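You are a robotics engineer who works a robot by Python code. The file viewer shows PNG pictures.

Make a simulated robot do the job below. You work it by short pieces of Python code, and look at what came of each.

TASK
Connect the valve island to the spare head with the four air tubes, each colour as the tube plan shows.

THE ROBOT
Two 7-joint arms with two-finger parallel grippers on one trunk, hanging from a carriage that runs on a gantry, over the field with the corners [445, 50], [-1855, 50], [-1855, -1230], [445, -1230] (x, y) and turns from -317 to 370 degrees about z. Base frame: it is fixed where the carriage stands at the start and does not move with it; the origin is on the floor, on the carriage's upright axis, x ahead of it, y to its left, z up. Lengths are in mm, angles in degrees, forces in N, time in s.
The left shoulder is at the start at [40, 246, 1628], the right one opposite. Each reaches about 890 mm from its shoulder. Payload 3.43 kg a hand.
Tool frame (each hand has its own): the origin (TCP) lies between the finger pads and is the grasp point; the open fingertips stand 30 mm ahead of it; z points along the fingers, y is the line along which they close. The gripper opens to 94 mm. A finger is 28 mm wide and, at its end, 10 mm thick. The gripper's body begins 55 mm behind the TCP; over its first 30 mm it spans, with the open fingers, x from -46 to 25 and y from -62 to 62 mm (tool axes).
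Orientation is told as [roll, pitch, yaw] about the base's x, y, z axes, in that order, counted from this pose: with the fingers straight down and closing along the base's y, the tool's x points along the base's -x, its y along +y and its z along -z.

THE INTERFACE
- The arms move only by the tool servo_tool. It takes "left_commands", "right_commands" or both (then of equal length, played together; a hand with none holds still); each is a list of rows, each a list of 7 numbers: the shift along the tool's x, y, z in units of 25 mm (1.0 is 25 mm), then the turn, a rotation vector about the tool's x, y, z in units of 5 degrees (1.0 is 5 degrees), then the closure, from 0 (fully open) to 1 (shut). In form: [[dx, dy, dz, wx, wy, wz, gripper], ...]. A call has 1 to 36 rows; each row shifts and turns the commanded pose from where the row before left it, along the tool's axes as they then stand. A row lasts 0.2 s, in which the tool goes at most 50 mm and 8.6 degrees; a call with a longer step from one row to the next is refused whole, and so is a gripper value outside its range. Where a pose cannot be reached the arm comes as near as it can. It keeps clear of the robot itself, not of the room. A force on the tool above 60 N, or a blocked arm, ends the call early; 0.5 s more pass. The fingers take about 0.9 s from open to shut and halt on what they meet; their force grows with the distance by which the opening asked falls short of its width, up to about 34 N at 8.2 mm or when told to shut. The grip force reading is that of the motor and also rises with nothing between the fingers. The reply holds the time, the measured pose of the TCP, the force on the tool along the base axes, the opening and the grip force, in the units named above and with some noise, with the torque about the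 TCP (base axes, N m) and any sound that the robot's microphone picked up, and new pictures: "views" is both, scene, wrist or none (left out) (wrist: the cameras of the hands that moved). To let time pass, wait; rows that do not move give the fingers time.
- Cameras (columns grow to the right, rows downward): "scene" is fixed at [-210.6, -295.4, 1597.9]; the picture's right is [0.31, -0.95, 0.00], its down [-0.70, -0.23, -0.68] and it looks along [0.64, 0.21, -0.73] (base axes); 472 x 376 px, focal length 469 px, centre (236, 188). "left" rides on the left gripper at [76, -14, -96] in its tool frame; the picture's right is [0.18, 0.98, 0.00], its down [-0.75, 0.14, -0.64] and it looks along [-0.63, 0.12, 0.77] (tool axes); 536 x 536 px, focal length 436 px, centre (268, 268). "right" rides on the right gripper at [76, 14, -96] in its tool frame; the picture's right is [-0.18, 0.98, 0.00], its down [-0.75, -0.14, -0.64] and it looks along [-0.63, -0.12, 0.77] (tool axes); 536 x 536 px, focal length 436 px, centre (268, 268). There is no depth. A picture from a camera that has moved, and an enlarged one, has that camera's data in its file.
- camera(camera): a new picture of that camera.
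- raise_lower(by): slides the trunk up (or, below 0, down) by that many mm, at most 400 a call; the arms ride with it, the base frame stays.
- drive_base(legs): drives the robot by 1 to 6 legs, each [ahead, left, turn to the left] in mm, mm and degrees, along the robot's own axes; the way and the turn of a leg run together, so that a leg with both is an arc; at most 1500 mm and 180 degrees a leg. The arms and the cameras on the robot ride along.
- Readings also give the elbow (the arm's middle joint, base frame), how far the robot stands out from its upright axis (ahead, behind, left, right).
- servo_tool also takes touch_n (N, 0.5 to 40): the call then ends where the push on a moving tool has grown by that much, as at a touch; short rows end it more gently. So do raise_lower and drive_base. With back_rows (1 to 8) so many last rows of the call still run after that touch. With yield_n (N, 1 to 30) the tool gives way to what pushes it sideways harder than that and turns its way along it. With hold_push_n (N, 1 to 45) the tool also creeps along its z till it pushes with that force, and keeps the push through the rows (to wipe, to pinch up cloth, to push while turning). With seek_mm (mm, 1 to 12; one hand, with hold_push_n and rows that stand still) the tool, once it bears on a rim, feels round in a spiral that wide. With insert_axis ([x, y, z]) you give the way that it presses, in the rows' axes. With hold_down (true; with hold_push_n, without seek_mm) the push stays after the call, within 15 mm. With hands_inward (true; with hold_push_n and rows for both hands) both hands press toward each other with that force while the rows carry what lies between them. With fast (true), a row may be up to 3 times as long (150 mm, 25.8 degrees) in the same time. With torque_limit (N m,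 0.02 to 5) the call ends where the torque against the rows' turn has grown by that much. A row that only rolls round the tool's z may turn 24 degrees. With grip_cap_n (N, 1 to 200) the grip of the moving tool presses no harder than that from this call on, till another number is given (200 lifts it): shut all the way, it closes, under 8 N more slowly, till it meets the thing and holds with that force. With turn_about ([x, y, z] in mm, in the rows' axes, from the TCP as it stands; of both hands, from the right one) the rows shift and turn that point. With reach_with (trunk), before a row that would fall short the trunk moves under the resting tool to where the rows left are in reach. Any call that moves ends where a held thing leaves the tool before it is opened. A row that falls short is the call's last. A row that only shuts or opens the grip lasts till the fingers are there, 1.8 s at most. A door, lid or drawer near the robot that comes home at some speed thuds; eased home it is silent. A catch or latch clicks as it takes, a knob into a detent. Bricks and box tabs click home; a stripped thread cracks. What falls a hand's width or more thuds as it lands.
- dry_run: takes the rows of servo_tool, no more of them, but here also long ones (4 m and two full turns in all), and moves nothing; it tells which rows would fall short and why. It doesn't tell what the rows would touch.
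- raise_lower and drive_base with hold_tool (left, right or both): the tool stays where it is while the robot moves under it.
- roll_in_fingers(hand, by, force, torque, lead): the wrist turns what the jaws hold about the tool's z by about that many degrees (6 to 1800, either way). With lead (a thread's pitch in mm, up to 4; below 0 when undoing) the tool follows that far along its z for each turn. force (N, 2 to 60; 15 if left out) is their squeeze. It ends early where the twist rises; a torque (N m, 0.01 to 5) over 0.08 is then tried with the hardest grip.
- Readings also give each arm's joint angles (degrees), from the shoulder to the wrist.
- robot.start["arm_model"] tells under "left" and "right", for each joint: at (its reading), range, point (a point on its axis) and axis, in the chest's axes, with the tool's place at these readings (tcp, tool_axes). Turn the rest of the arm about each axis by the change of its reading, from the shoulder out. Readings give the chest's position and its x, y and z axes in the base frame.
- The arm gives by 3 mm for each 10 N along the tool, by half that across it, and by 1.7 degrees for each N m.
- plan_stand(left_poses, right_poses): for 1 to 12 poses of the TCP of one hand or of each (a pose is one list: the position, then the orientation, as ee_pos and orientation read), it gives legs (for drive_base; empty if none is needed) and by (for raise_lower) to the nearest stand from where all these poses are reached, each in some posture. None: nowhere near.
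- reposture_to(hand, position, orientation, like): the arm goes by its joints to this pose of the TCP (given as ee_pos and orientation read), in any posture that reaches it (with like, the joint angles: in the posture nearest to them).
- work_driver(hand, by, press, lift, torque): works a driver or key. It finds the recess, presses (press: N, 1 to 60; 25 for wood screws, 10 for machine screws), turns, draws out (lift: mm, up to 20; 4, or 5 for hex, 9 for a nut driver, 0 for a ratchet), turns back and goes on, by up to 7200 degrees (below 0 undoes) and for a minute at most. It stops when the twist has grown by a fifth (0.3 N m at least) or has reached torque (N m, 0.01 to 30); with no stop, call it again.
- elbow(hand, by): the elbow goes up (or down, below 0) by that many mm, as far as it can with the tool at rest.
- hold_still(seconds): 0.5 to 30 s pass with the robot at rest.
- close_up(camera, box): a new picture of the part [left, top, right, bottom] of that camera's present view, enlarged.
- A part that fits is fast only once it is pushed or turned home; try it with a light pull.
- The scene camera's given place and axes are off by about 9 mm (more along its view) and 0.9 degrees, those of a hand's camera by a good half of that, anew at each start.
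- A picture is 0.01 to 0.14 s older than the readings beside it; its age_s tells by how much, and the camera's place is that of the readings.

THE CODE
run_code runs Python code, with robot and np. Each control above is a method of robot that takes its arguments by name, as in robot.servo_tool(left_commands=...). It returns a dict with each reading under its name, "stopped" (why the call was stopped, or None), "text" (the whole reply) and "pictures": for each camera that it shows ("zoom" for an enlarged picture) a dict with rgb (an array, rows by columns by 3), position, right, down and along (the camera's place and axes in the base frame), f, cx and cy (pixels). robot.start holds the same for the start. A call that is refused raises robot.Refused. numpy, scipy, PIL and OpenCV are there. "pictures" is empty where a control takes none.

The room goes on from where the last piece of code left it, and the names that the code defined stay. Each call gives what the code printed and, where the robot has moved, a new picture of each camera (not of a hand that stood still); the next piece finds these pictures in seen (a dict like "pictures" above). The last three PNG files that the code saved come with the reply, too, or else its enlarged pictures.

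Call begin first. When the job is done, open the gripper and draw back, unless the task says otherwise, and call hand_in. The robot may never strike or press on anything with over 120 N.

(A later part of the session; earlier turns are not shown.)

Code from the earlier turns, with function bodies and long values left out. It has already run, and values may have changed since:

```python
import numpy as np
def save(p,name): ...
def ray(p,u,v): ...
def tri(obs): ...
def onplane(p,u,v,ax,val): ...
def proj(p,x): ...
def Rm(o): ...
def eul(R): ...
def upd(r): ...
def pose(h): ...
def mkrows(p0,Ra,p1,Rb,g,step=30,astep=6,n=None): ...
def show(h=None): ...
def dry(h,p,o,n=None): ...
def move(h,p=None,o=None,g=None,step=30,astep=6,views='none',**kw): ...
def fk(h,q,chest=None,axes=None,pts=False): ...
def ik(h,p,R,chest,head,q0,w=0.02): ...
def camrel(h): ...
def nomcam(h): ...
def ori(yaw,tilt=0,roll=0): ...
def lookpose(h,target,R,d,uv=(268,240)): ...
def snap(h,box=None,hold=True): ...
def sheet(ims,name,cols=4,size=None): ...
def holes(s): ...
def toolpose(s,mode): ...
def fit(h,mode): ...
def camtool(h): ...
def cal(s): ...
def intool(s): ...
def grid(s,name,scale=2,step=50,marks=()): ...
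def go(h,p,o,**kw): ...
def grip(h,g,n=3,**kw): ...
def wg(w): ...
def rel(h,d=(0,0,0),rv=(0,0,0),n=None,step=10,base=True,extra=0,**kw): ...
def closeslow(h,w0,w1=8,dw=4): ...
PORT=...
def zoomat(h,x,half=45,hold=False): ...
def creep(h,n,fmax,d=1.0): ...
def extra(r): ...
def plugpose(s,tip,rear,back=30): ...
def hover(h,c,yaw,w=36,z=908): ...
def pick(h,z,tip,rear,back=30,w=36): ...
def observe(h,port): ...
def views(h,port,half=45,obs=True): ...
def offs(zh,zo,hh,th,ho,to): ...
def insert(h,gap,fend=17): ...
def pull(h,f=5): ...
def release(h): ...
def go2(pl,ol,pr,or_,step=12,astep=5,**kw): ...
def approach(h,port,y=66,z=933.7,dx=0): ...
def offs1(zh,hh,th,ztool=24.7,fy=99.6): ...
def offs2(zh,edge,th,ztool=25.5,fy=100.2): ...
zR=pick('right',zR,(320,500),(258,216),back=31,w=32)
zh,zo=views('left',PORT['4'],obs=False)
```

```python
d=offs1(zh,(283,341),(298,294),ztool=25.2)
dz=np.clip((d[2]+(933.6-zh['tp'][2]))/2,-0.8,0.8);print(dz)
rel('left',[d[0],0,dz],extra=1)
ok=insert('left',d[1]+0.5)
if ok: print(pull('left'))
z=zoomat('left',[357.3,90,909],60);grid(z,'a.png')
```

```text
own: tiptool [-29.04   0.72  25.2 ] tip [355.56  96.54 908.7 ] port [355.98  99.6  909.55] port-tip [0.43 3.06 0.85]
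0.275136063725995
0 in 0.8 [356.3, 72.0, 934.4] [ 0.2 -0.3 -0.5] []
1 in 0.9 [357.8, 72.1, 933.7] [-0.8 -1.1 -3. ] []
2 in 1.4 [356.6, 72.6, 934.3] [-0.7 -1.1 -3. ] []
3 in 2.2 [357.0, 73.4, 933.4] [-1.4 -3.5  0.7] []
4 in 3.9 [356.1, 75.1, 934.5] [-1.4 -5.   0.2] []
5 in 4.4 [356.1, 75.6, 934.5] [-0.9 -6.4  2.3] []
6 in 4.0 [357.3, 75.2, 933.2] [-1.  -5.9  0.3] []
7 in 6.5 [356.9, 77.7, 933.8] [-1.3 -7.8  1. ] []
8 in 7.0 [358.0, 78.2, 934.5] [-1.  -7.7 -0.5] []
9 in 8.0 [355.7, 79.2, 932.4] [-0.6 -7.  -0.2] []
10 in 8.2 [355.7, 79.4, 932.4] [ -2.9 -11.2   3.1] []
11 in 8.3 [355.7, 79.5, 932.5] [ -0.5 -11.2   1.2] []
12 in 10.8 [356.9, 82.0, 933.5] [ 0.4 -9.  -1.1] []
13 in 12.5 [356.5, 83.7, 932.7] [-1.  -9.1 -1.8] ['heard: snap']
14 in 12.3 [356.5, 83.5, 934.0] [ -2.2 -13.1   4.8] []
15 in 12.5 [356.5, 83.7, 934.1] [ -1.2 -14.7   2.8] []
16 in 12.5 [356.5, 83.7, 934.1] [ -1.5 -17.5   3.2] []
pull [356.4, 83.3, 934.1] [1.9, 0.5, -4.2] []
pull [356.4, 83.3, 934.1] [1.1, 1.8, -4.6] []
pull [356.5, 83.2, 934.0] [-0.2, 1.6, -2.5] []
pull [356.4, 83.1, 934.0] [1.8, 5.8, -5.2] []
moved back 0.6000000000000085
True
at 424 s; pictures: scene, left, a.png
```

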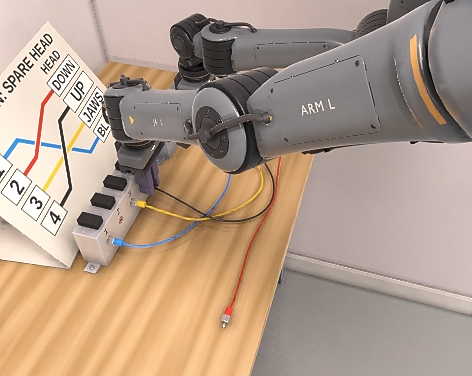

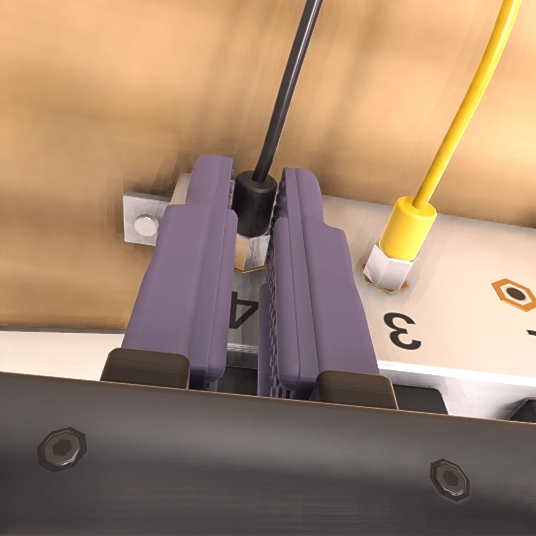

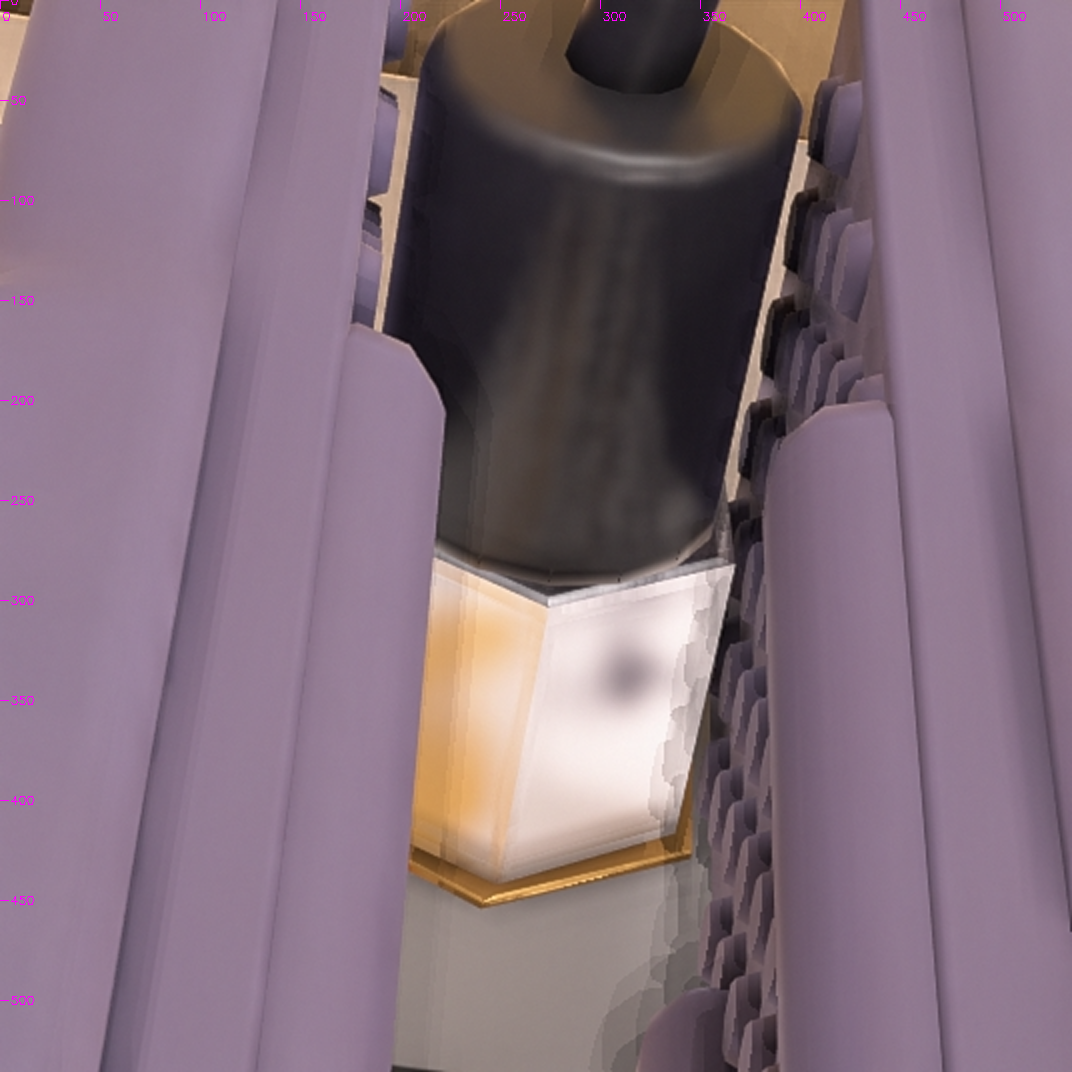

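```python
release('left')
go('left',[260,20,995],[0,0,110])
approach('right',PORT['UP'],z=934.0,dx=0.2)
zh,zo=views('right',PORT['UP'],obs=False)
```

```text
F before opening [0.5, 2.3, -1.0]
28.9 [-0.4, 0.0, -0.5]
[560.59  66.68 934.53] [ 0.1   0.   90.38] [-0.5, 0.2, -0.3]
holes [array([512.8 , 100.4 , 909.06])]
at 439 s; pictures: scene, right, left, a.png
```

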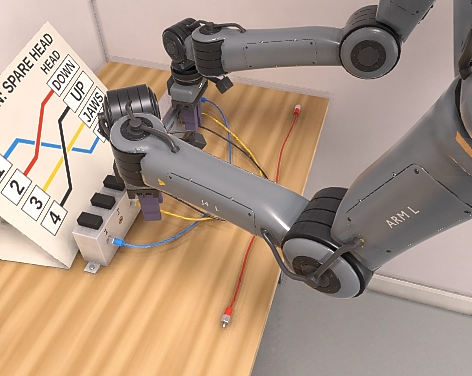

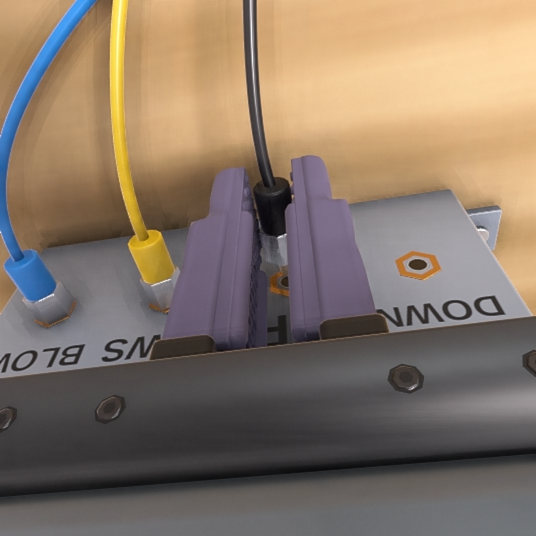

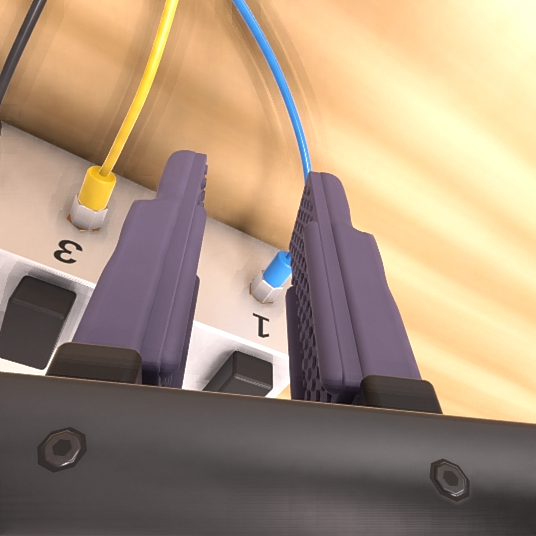

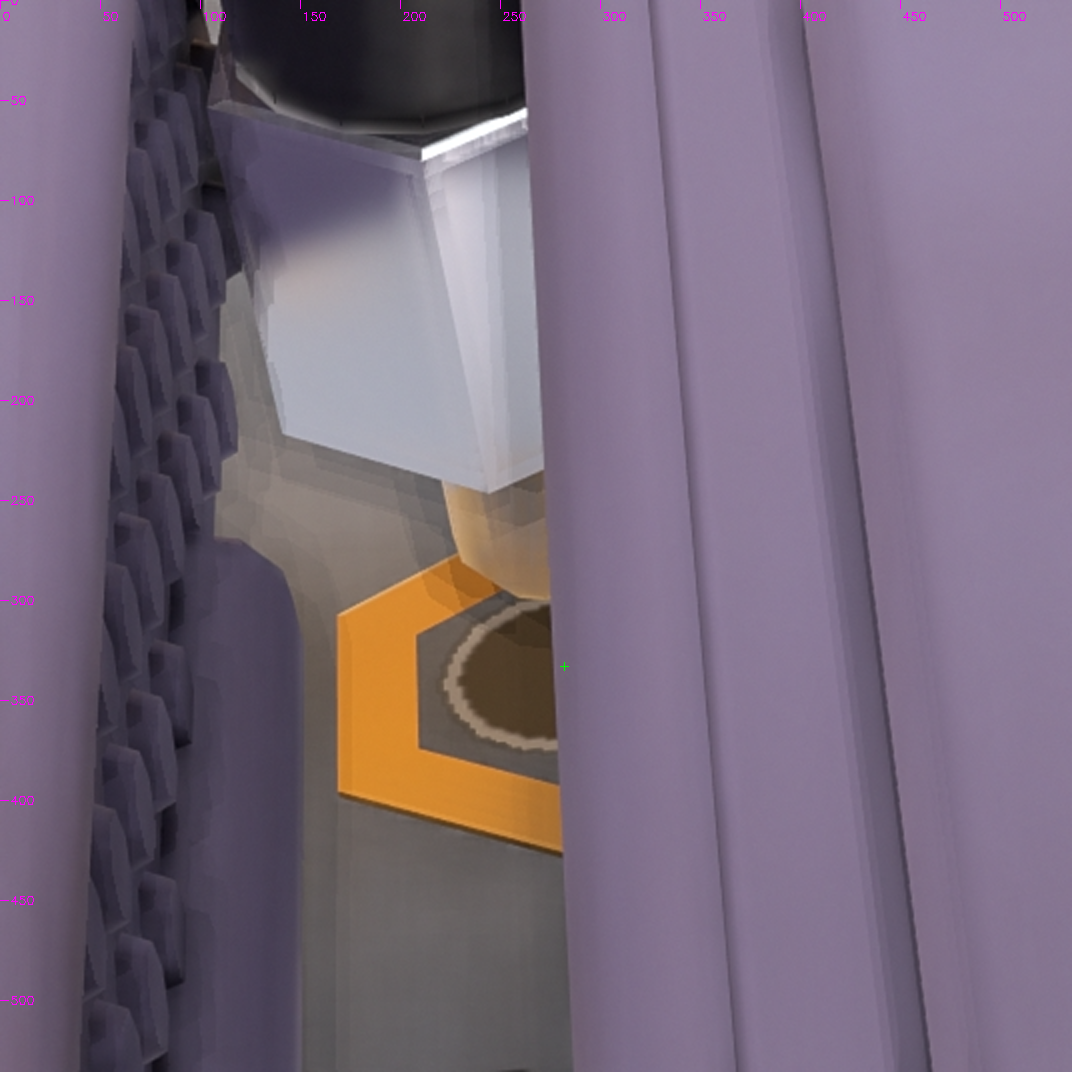

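```python
d=offs2(zh,(169,352),(268,284),ztool=25.7)
dz=np.clip((d[2]+(934.2-zh['tp'][2]))/2,-1,1);print(dz)
rel('right',[d[0],0,dz],extra=1)
ok=insert('right',d[1])
if ok: print(pull('right'))
z=zoomat('right',[560.4,90,909],60);grid(z,'a.png')
```

```text
own: tiptool [-29.45  -0.35  25.7 ] tip [560.71  96.13 908.83] port [560.78 100.2  909.38] port-tip [0.07 4.07 0.55]
0.10645346324059801
0 in 0.6 [560.7, 71.3, 934.5] [ 0.   0.1 -0.8] []
1 in -0.0 [560.6, 70.7, 934.2] [ 0.3 -1.5 -1.3] []
2 in 2.7 [561.4, 73.4, 933.6] [-0.7 -1.8  0.5] []
3 in 2.5 [560.9, 73.2, 934.5] [-0.6 -4.   1. ] []
4 in 3.0 [560.9, 73.7, 934.6] [-1.4 -5.1  2. ] []
5 in 4.1 [559.5, 74.8, 934.5] [ 0.5 -5.5  2.4] []
6 in 3.4 [560.3, 74.1, 933.7] [-0.1 -6.9  0.1] []
7 in 3.9 [560.2, 74.6, 933.7] [ 0.7 -9.6  2.8] []
8 in 5.0 [561.3, 75.7, 933.9] [ 0.9 -9.6  2.8] []
9 in 5.4 [561.4, 76.1, 934.0] [  0.1 -10.2   2. ] []
10 in 8.4 [561.3, 79.1, 933.6] [ 0.1 -8.7  0.1] []
11 in 8.2 [561.0, 78.9, 934.3] [ 0.2 -9.  -0.6] ['heard: snap']
12 in 10.8 [560.5, 81.5, 933.9] [ 0.  -9.9  0.1] []
13 in 10.9 [560.4, 81.6, 934.0] [  0.3 -14.1   2.8] []
14 in 11.0 [560.4, 81.7, 934.0] [  0.8 -15.8   3.4] []
15 in 11.0 [560.4, 81.7, 934.1] [ -0.7 -17.3   2.6] []
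pull [560.4, 81.4, 933.9] [3.2, -2.3, -5.4] []
pull [560.4, 81.2, 933.9] [1.0, 0.6, -3.8] []
pull [560.4, 81.2, 933.9] [0.0, 2.5, -5.2] []
pull [560.5, 81.1, 933.8] [-1.2, 4.0, -3.6] []
pull [560.4, 81.0, 933.7] [0.1, 5.3, -1.6] []
moved back 0.7000000000000028
True
at 460 s; pictures: scene, right, a.png
```

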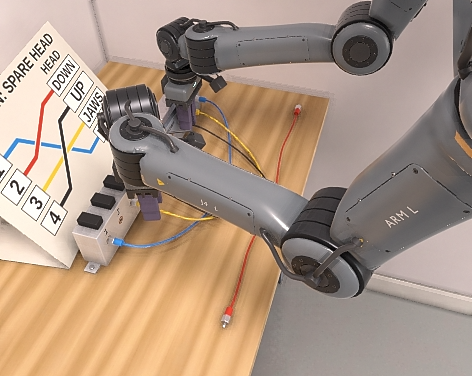

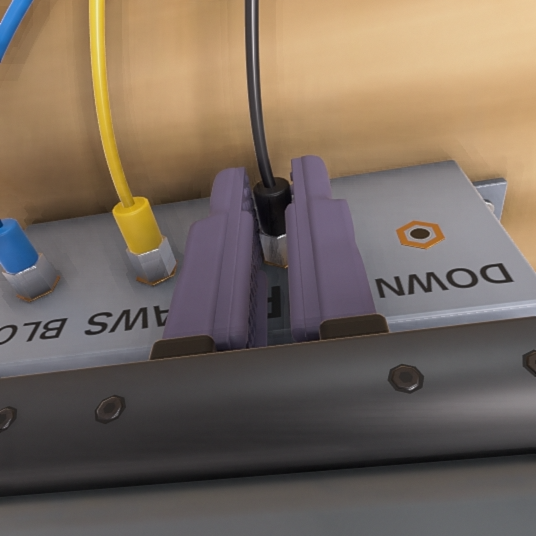

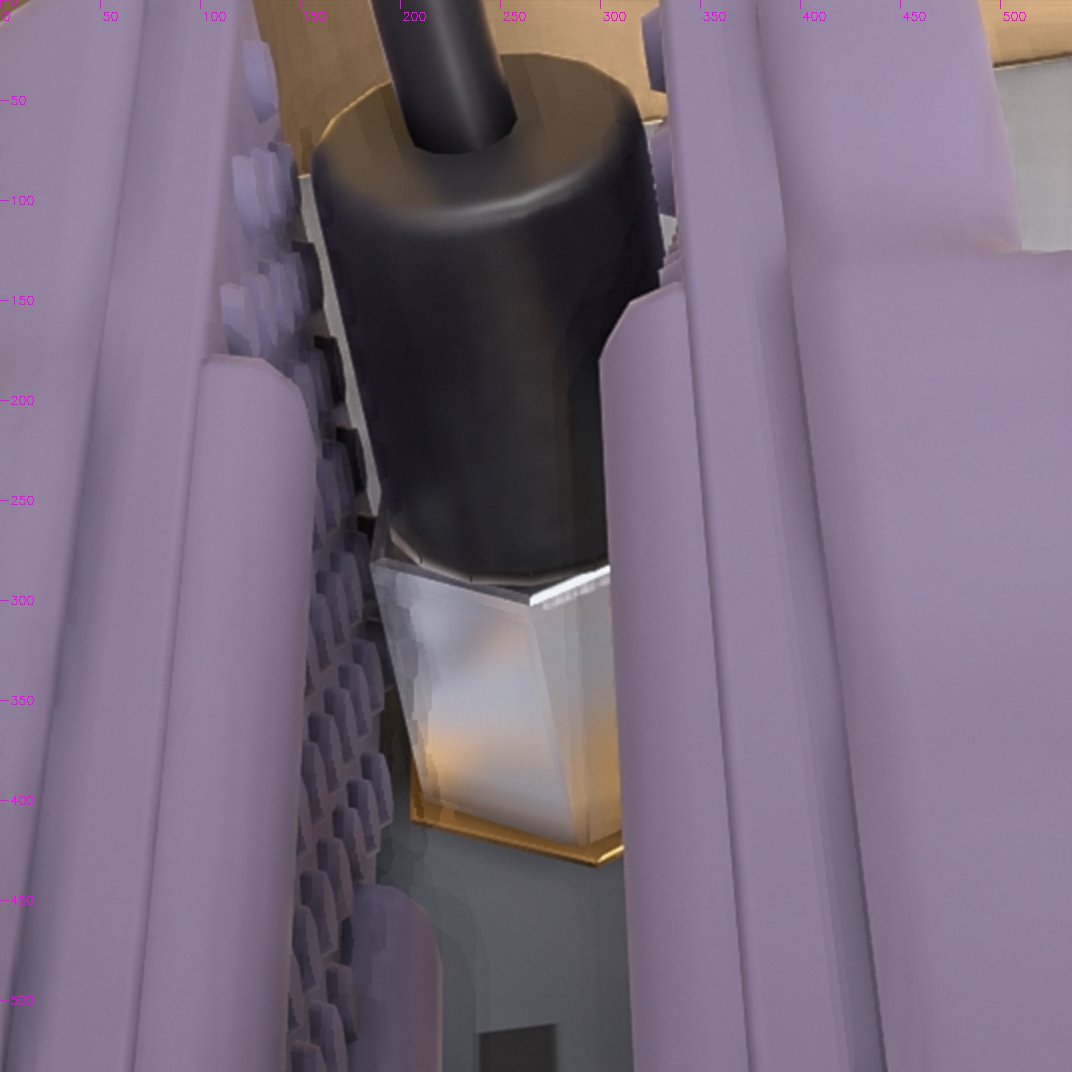

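```python
release('right')
go('right',[660,-50,985],[0,0,45]);go('right',[705,-145,965],[0,0,0],g=wg(40))
go('left',[200,-50,985],[0,0,150]);go('left',[170,-150,965],[0,0,180],g=wg(40));show()
sr=cal(snap('right'));sl=cal(snap('left'))
grid(sr,'a.png');grid(sl,'b.png')
```

```text
F before opening [-0.1, 0.4, 0.6]
27.5 [-0.3, -0.2, 0.3]
left [167.9, -148.2, 965.0] [0.4, -0.2, 179.5] F [-0.2, 0.0, 0.7] w 40.6 0.0 J [-17.3, 6.0, -19.4, 110.2, -8.9, -92.2, 118.3] el [37.2, -481.6, 1175.2]
right [704.3, -145.5, 966.1] [-0.2, 0.1, 0.0] F [0.7, -0.1, -0.3] w 39.5 0.1 J [-11.1, 3.2, 11.1, 102.4, 66.7, -95.6, 13.4] el [579.0, -440.2, 1166.7]
at 478 s; pictures: scene, right, left, a.png, b.png
```

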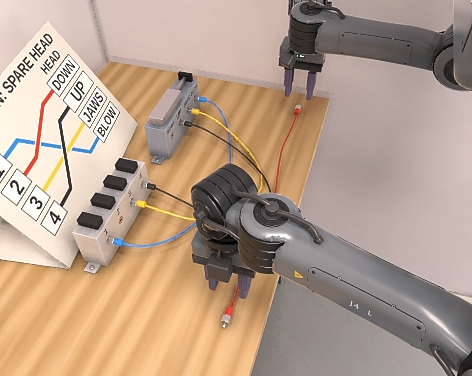

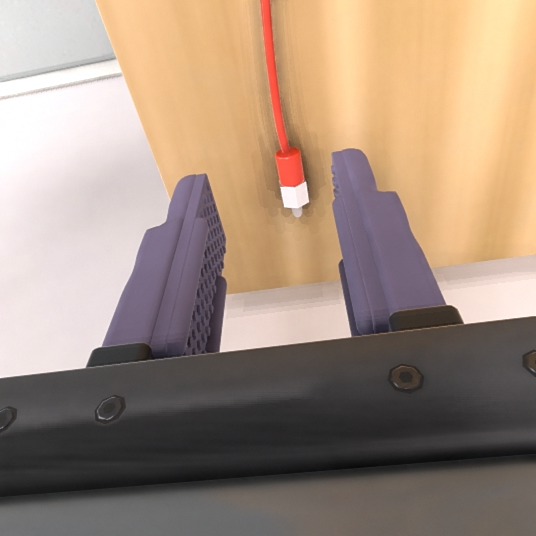

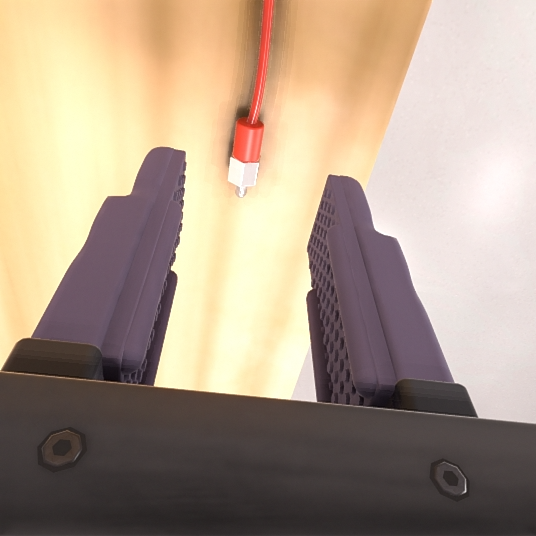

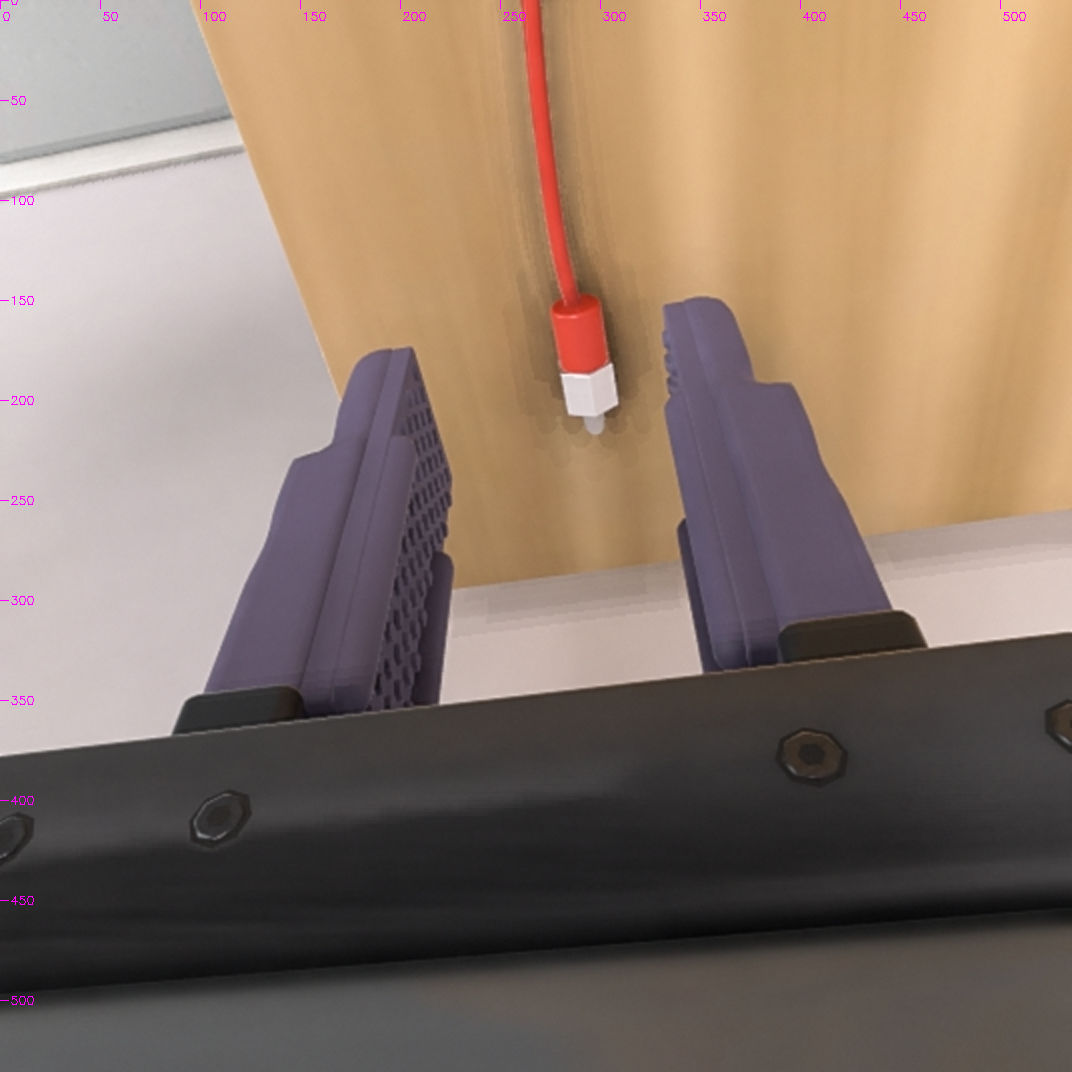

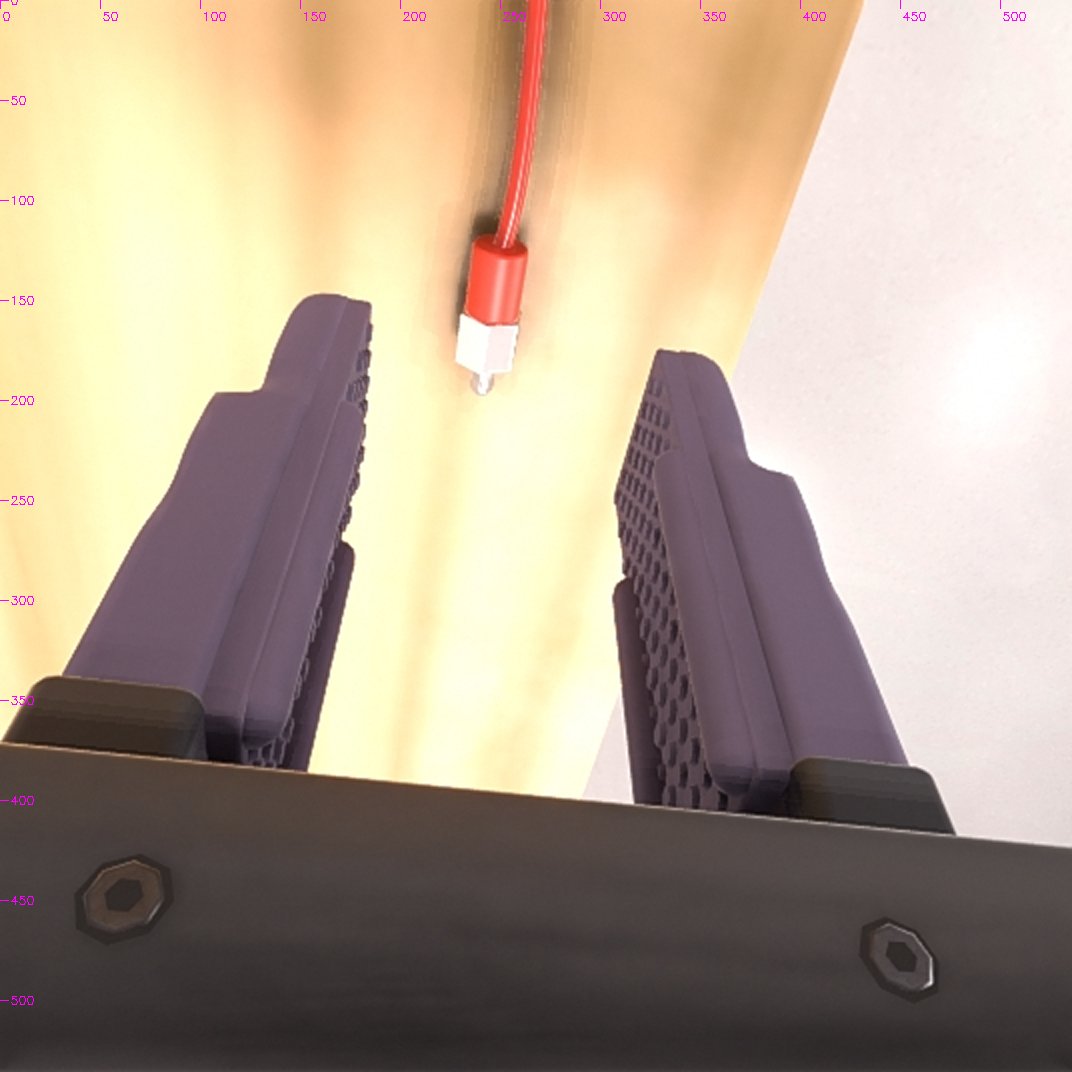

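```python
cr,yr=plugpose(sr,(297.5,217),(286,153),back=31);cl,yl=plugpose(sl,(240.5,197),(251,122),back=31)
zR=hover('right',cr,yr,w=32);grid(zR,'b.png');zL=hover('left',cl,yl,w=32);show()
```

```text
tip [ 758.48 -141.97  865.5 ] rear [ 720.84 -142.38  865.5 ] len 37.64845355452125 yaw 0.6338242977349597
tip [ 128.62 -147.97  865.5 ] rear [ 166.86 -147.67  865.5 ] len 38.237648349644076 yaw -179.55131056177197
[ 726.66 -141.8   907.95] [ 0.02 -0.42  0.44]
[ 161.85 -147.46  910.01] [  -0.32    0.12 -179.4 ]
left [161.5, -147.2, 910.1] [-0.3, 0.1, -179.4] F [0.2, -0.2, -1.1] w 31.7 0.0 J [-16.3, 7.0, -19.7, 100.7, -7.1, -82.6, 118.1] el [27.2, -476.5, 1172.5]
right [727.0, -142.3, 908.0] [0.1, -0.4, 0.5] F [0.4, -0.8, 0.6] w 31.7 0.2 J [-1.1, -10.0, 31.6, 90.5, 55.0, -79.8, 3.1] el [508.1, -385.3, 1168.9]
at 485 s; pictures: scene, right, left, b.png, a.png
```

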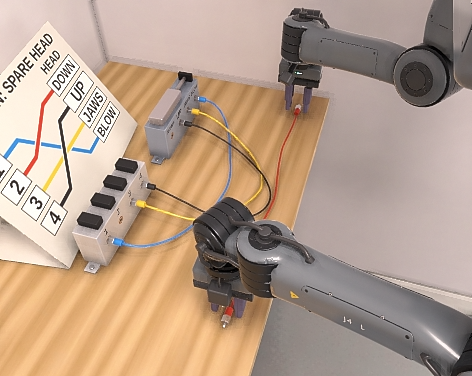

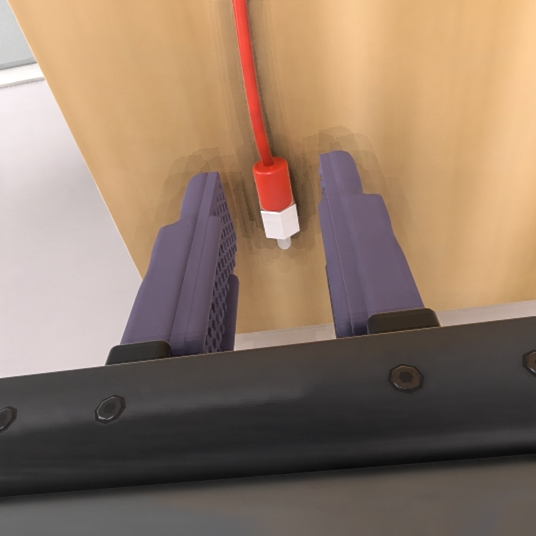

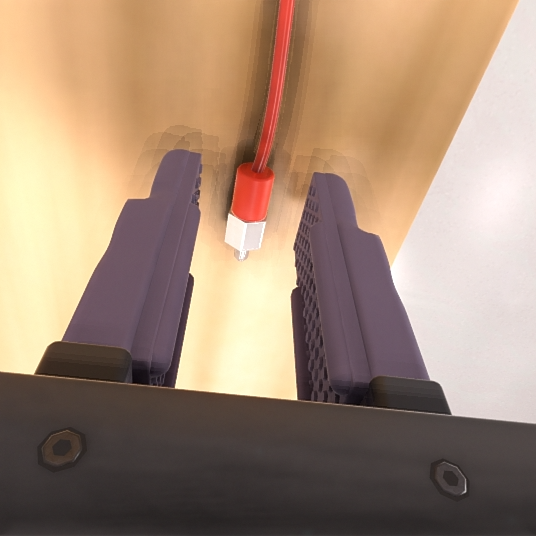

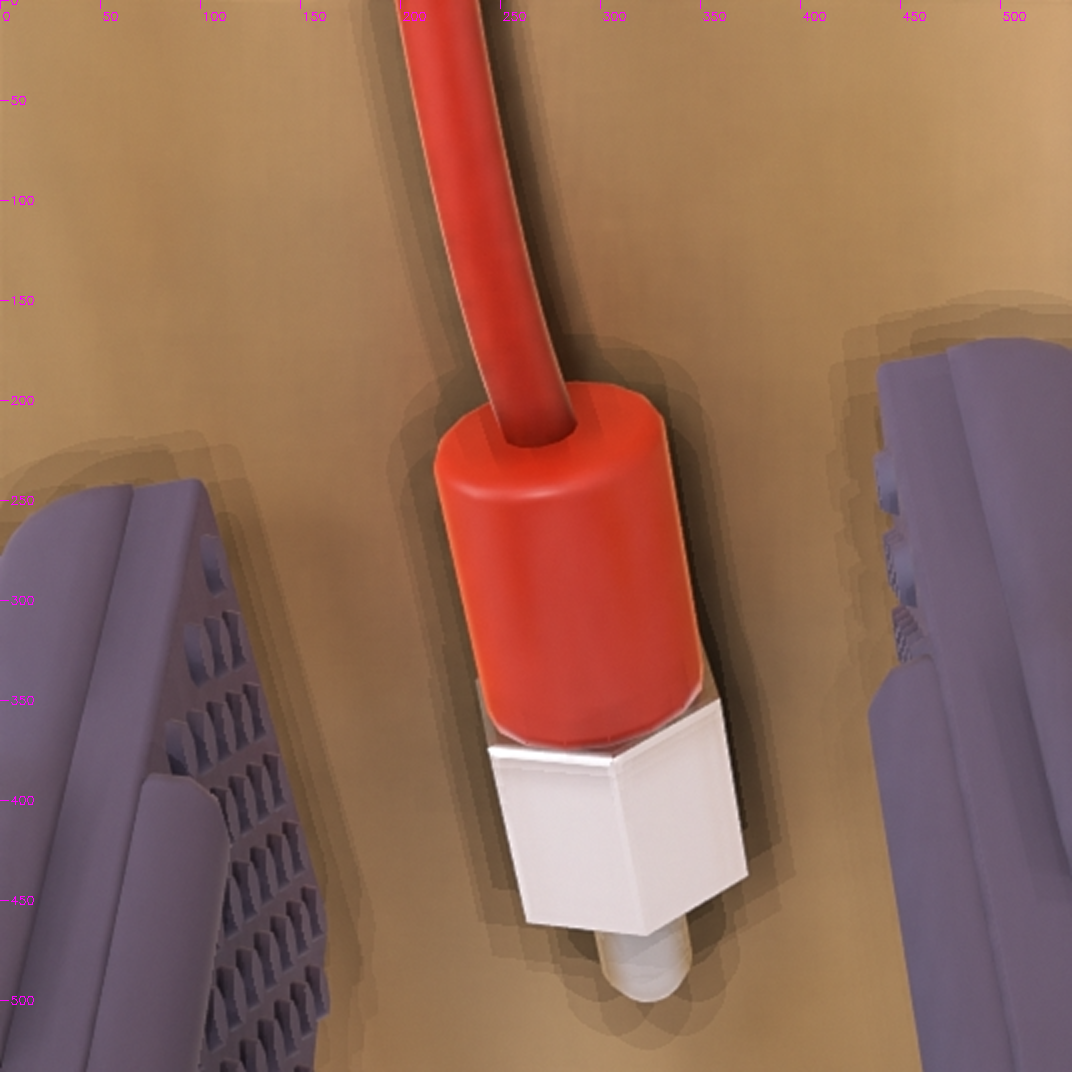

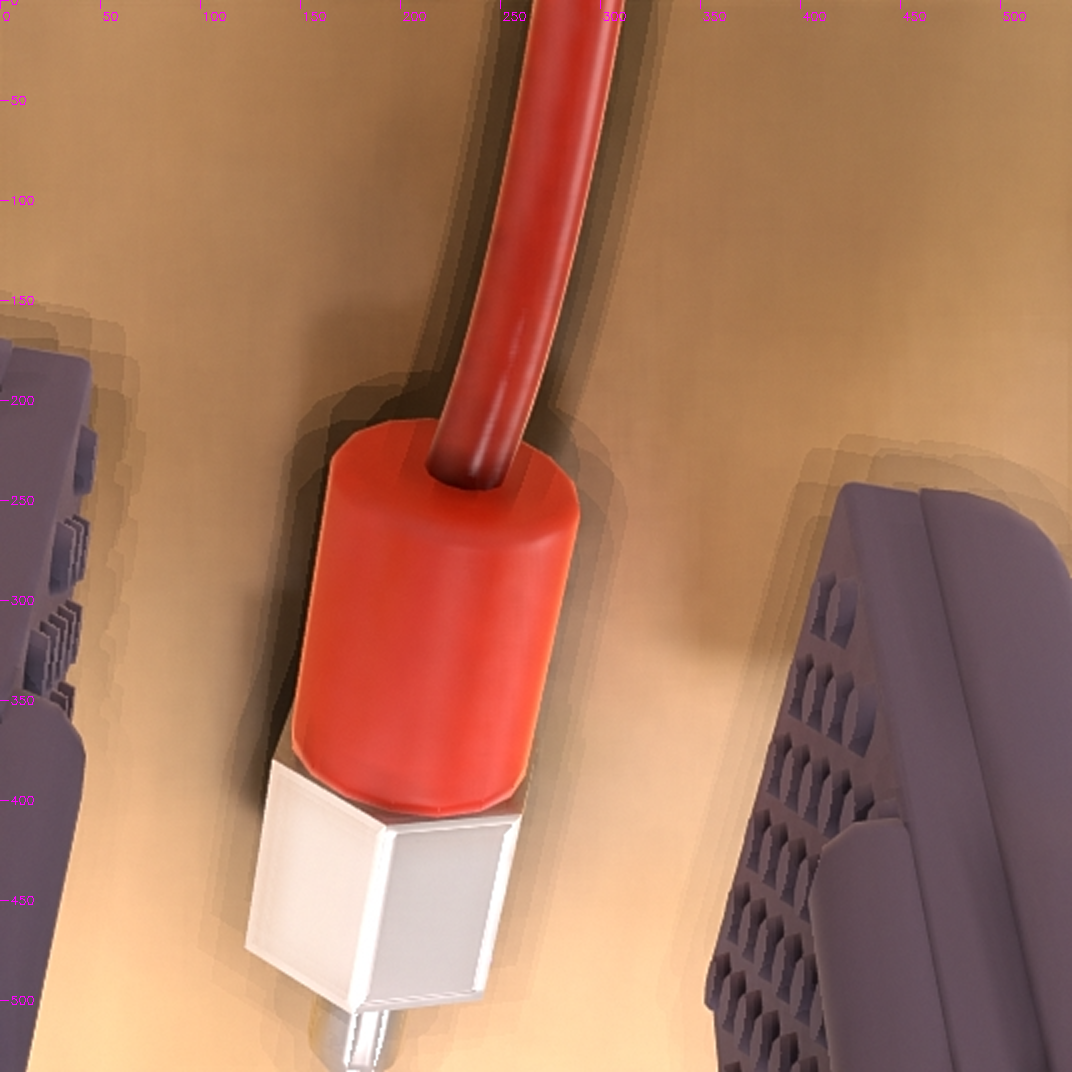

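```python
zR=pick('right',zR,(324,497),(270,212),back=31,w=32);a=grid(zR,None)
zL=pick('left',zL,(176,535),(235,234),back=31,w=32);b=grid(zL,None)
sheet([a,b],'a.png',cols=2,size=804)
go2([168,-150,930],[0,0,180],[715,-145,930],[0,0,0],step=8)
go2([178,-135,980],[0,0,168],[695,-130,980],[0,0,12],step=8);show()
```

```text
tip [ 757.78 -142.5   865.5 ] rear [ 719.71 -142.53  865.5 ] len 38.07105551100525 yaw 0.044287686845279506
corr [ 0.12 -0.73] -0.400186871113533
STOP: stopped in row 10 (right hand): the force on the tool changed by as much as was asked; the commanded pose now 
right [727.6, -141.8, 890.8] [0.1, -0.4, 0.5] F [1.1, -1.0, -0.1] w 31.7 0.0 J [1.2, -12.3, 36.4, 87.5, 50.6, -75.8, 3.3] el [498.7, -375.2, 1169.2]
STOPPED stopped in row 10 (right hand): the force on the tool changed by as much as was asked; the commanded pose now lies on the row's line, as far along as the tool got
right [727.2, -142.4, 890.7] [0.1, -0.4, 0.5] F [-0.1, 0.2, 0.0] w 13.6 34.1 J [1.1, -12.2, 36.2, 87.7, 50.8, -75.9, 3.3] el [498.7, -375.2, 1169.2]
[ 727.49 -141.69  891.14] [ 0.08 -0.46  0.48]
tip [ 127.45 -148.38  865.5 ] rear [ 166.39 -148.51  865.5 ] len 38.938898829490824 yaw 179.80418277213803
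corr [-3.39 -1.02] -0.7924818392958741
STOP: stopped in row 7 (left hand): the force on the tool changed by as much as was asked; the commanded pose now li
left [158.1, -148.2, 890.5] [-0.3, 0.1, -179.4] F [0.3, -0.3, 0.0] w 31.3 0.1 J [-15.8, 7.2, -19.7, 97.3, -6.7, -79.6, 117.7] el [26.1, -475.4, 1174.8]
STOPPED stopped in row 7 (left hand): the force on the tool changed by as much as was asked; the commanded pose now lies on the row's line, as far along as the tool got
left [157.9, -149.0, 891.5] [-0.3, 0.1, -179.4] F [0.8, 0.0, 0.3] w 13.8 34.0 J [-15.9, 7.2, -19.7, 97.5, -6.7, -79.7, 117.7] el [26.1, -475.4, 1174.8]
[ 158.7  -148.48  891.17] [  -0.3     0.05 -179.45]
[167.9, -150.5, 929.6] [-1.2, 0.1, 0.3] [715.5, -144.2, 929.7] [-0.1, 0.7, -0.6] None [528.4, -410.7, 1167.7]
[178.0, -135.4, 980.5] [-0.2, 0.5, 0.2] [694.9, -129.4, 981.1] [-0.2, -0.2, -0.8] None [591.4, -440.7, 1169.4]
left [178.0, -135.4, 980.5] [0.7, 0.1, 167.8] F [-0.2, 0.5, 0.2] w 13.8 33.7 J [-14.9, 4.0, -19.1, 110.2, -10.9, -95.4, 107.8] el [47.3, -467.5, 1172.0]
right [694.9, -129.4, 981.1] [0.0, 0.4, 12.0] F [-0.2, -0.2, -0.8] w 13.6 34.2 J [-11.0, 6.3, 7.5, 104.1, 62.8, -98.9, 9.6] el [591.4, -440.7, 1169.4]
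at 502 s; pictures: scene, right, left, a.png
```

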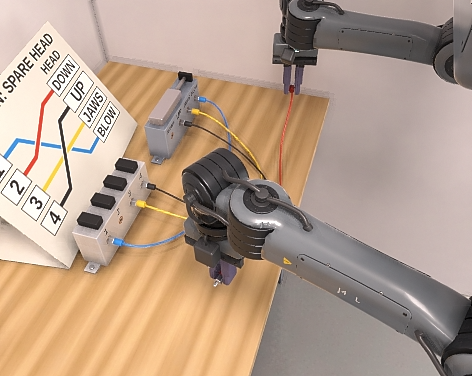

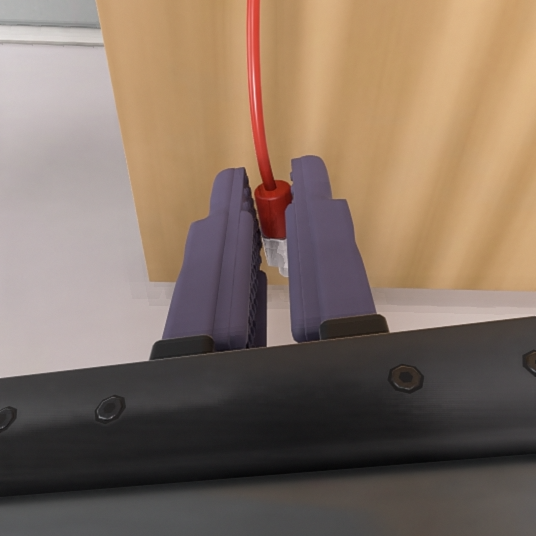

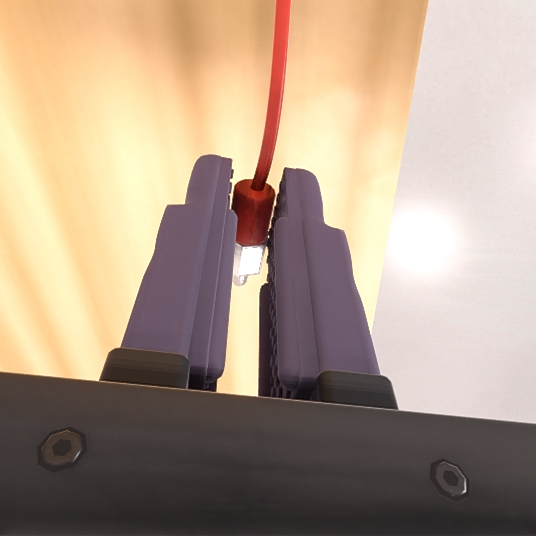

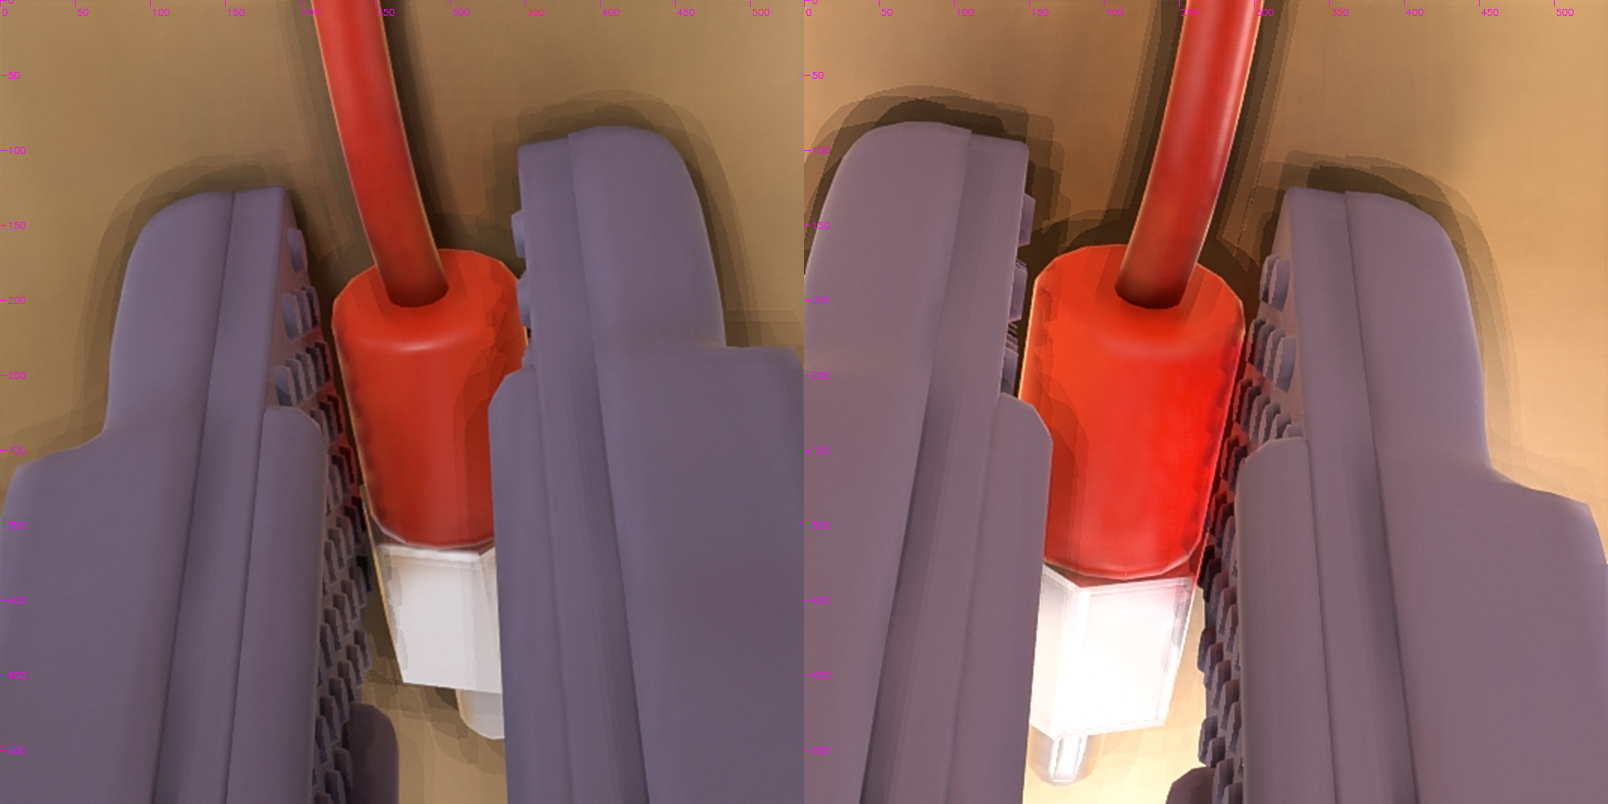

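```python
go2([220,-65,980],[0,0,122],[595,-65,980],[0,0,58])
go2([261,10,975],[0,0,90],[512.5,10,975],[0,0,90])
go2([261,48,945],[0,0,90],[512.5,48,945],[0,0,90],step=6,touch_n=5);show()
```

```text
[220.4, -64.8, 979.6] [-0.6, -0.5, -0.9] [595.6, -64.0, 977.9] [0.2, 0.3, -0.5] None [580.9, -407.6, 1169.0]
[259.7, 11.4, 976.0] [0.1, 0.2, -0.3] [510.3, 8.2, 976.9] [0.4, 0.3, -0.2] None [551.3, -339.9, 1172.3]
[261.9, 48.4, 944.2] [0.3, 0.3, -0.4] [512.4, 47.6, 944.3] [-0.1, 0.3, -0.9] None [529.7, -305.1, 1182.3]
left [261.9, 48.4, 944.2] [-0.1, 0.2, 90.1] F [0.3, 0.3, -0.4] w 13.8 33.6 J [23.3, -4.5, -22.2, 60.3, -37.7, -82.0, 59.4] el [96.8, -250.5, 1207.3]
right [512.4, 47.6, 944.3] [0.4, -0.2, 90.1] F [-0.1, 0.3, -0.9] w 13.6 34.0 J [12.4, -3.3, -7.0, 74.7, 27.4, -86.8, -19.5] el [529.7, -305.1, 1182.3]
at 510 s; pictures: scene, right, left
```

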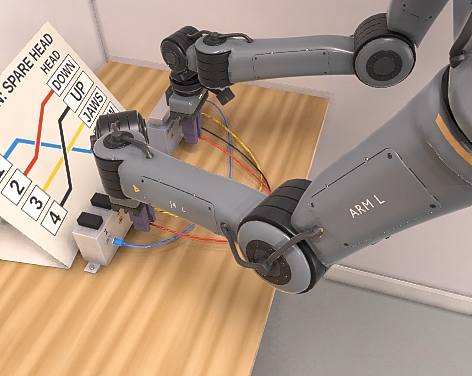

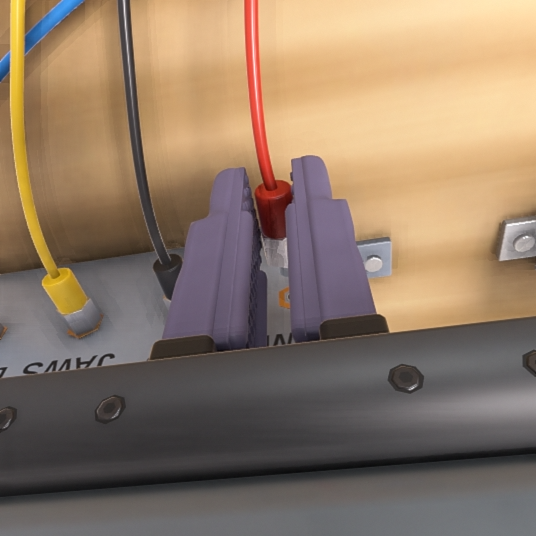

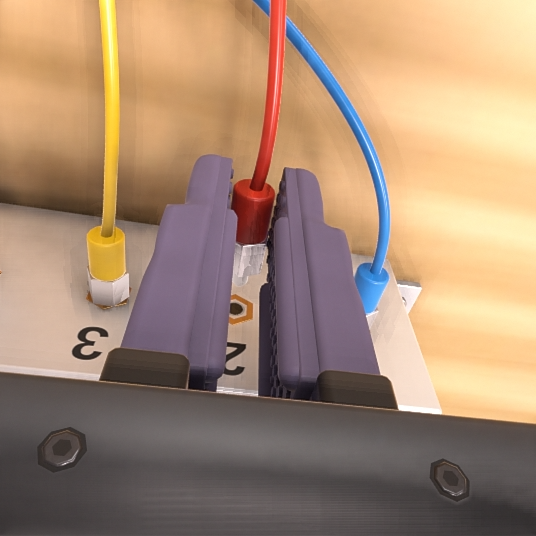

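```python
approach('left',PORT['2'],dx=-0.5,z=933.9)
zh,zo=views('left',PORT['2'],obs=False)
```

```text
[261.13  65.96 934.46] [-0.04  0.12 89.69] [-0.2, -0.1, -0.1]
holes []
at 514 s; pictures: scene, left, a.png
```

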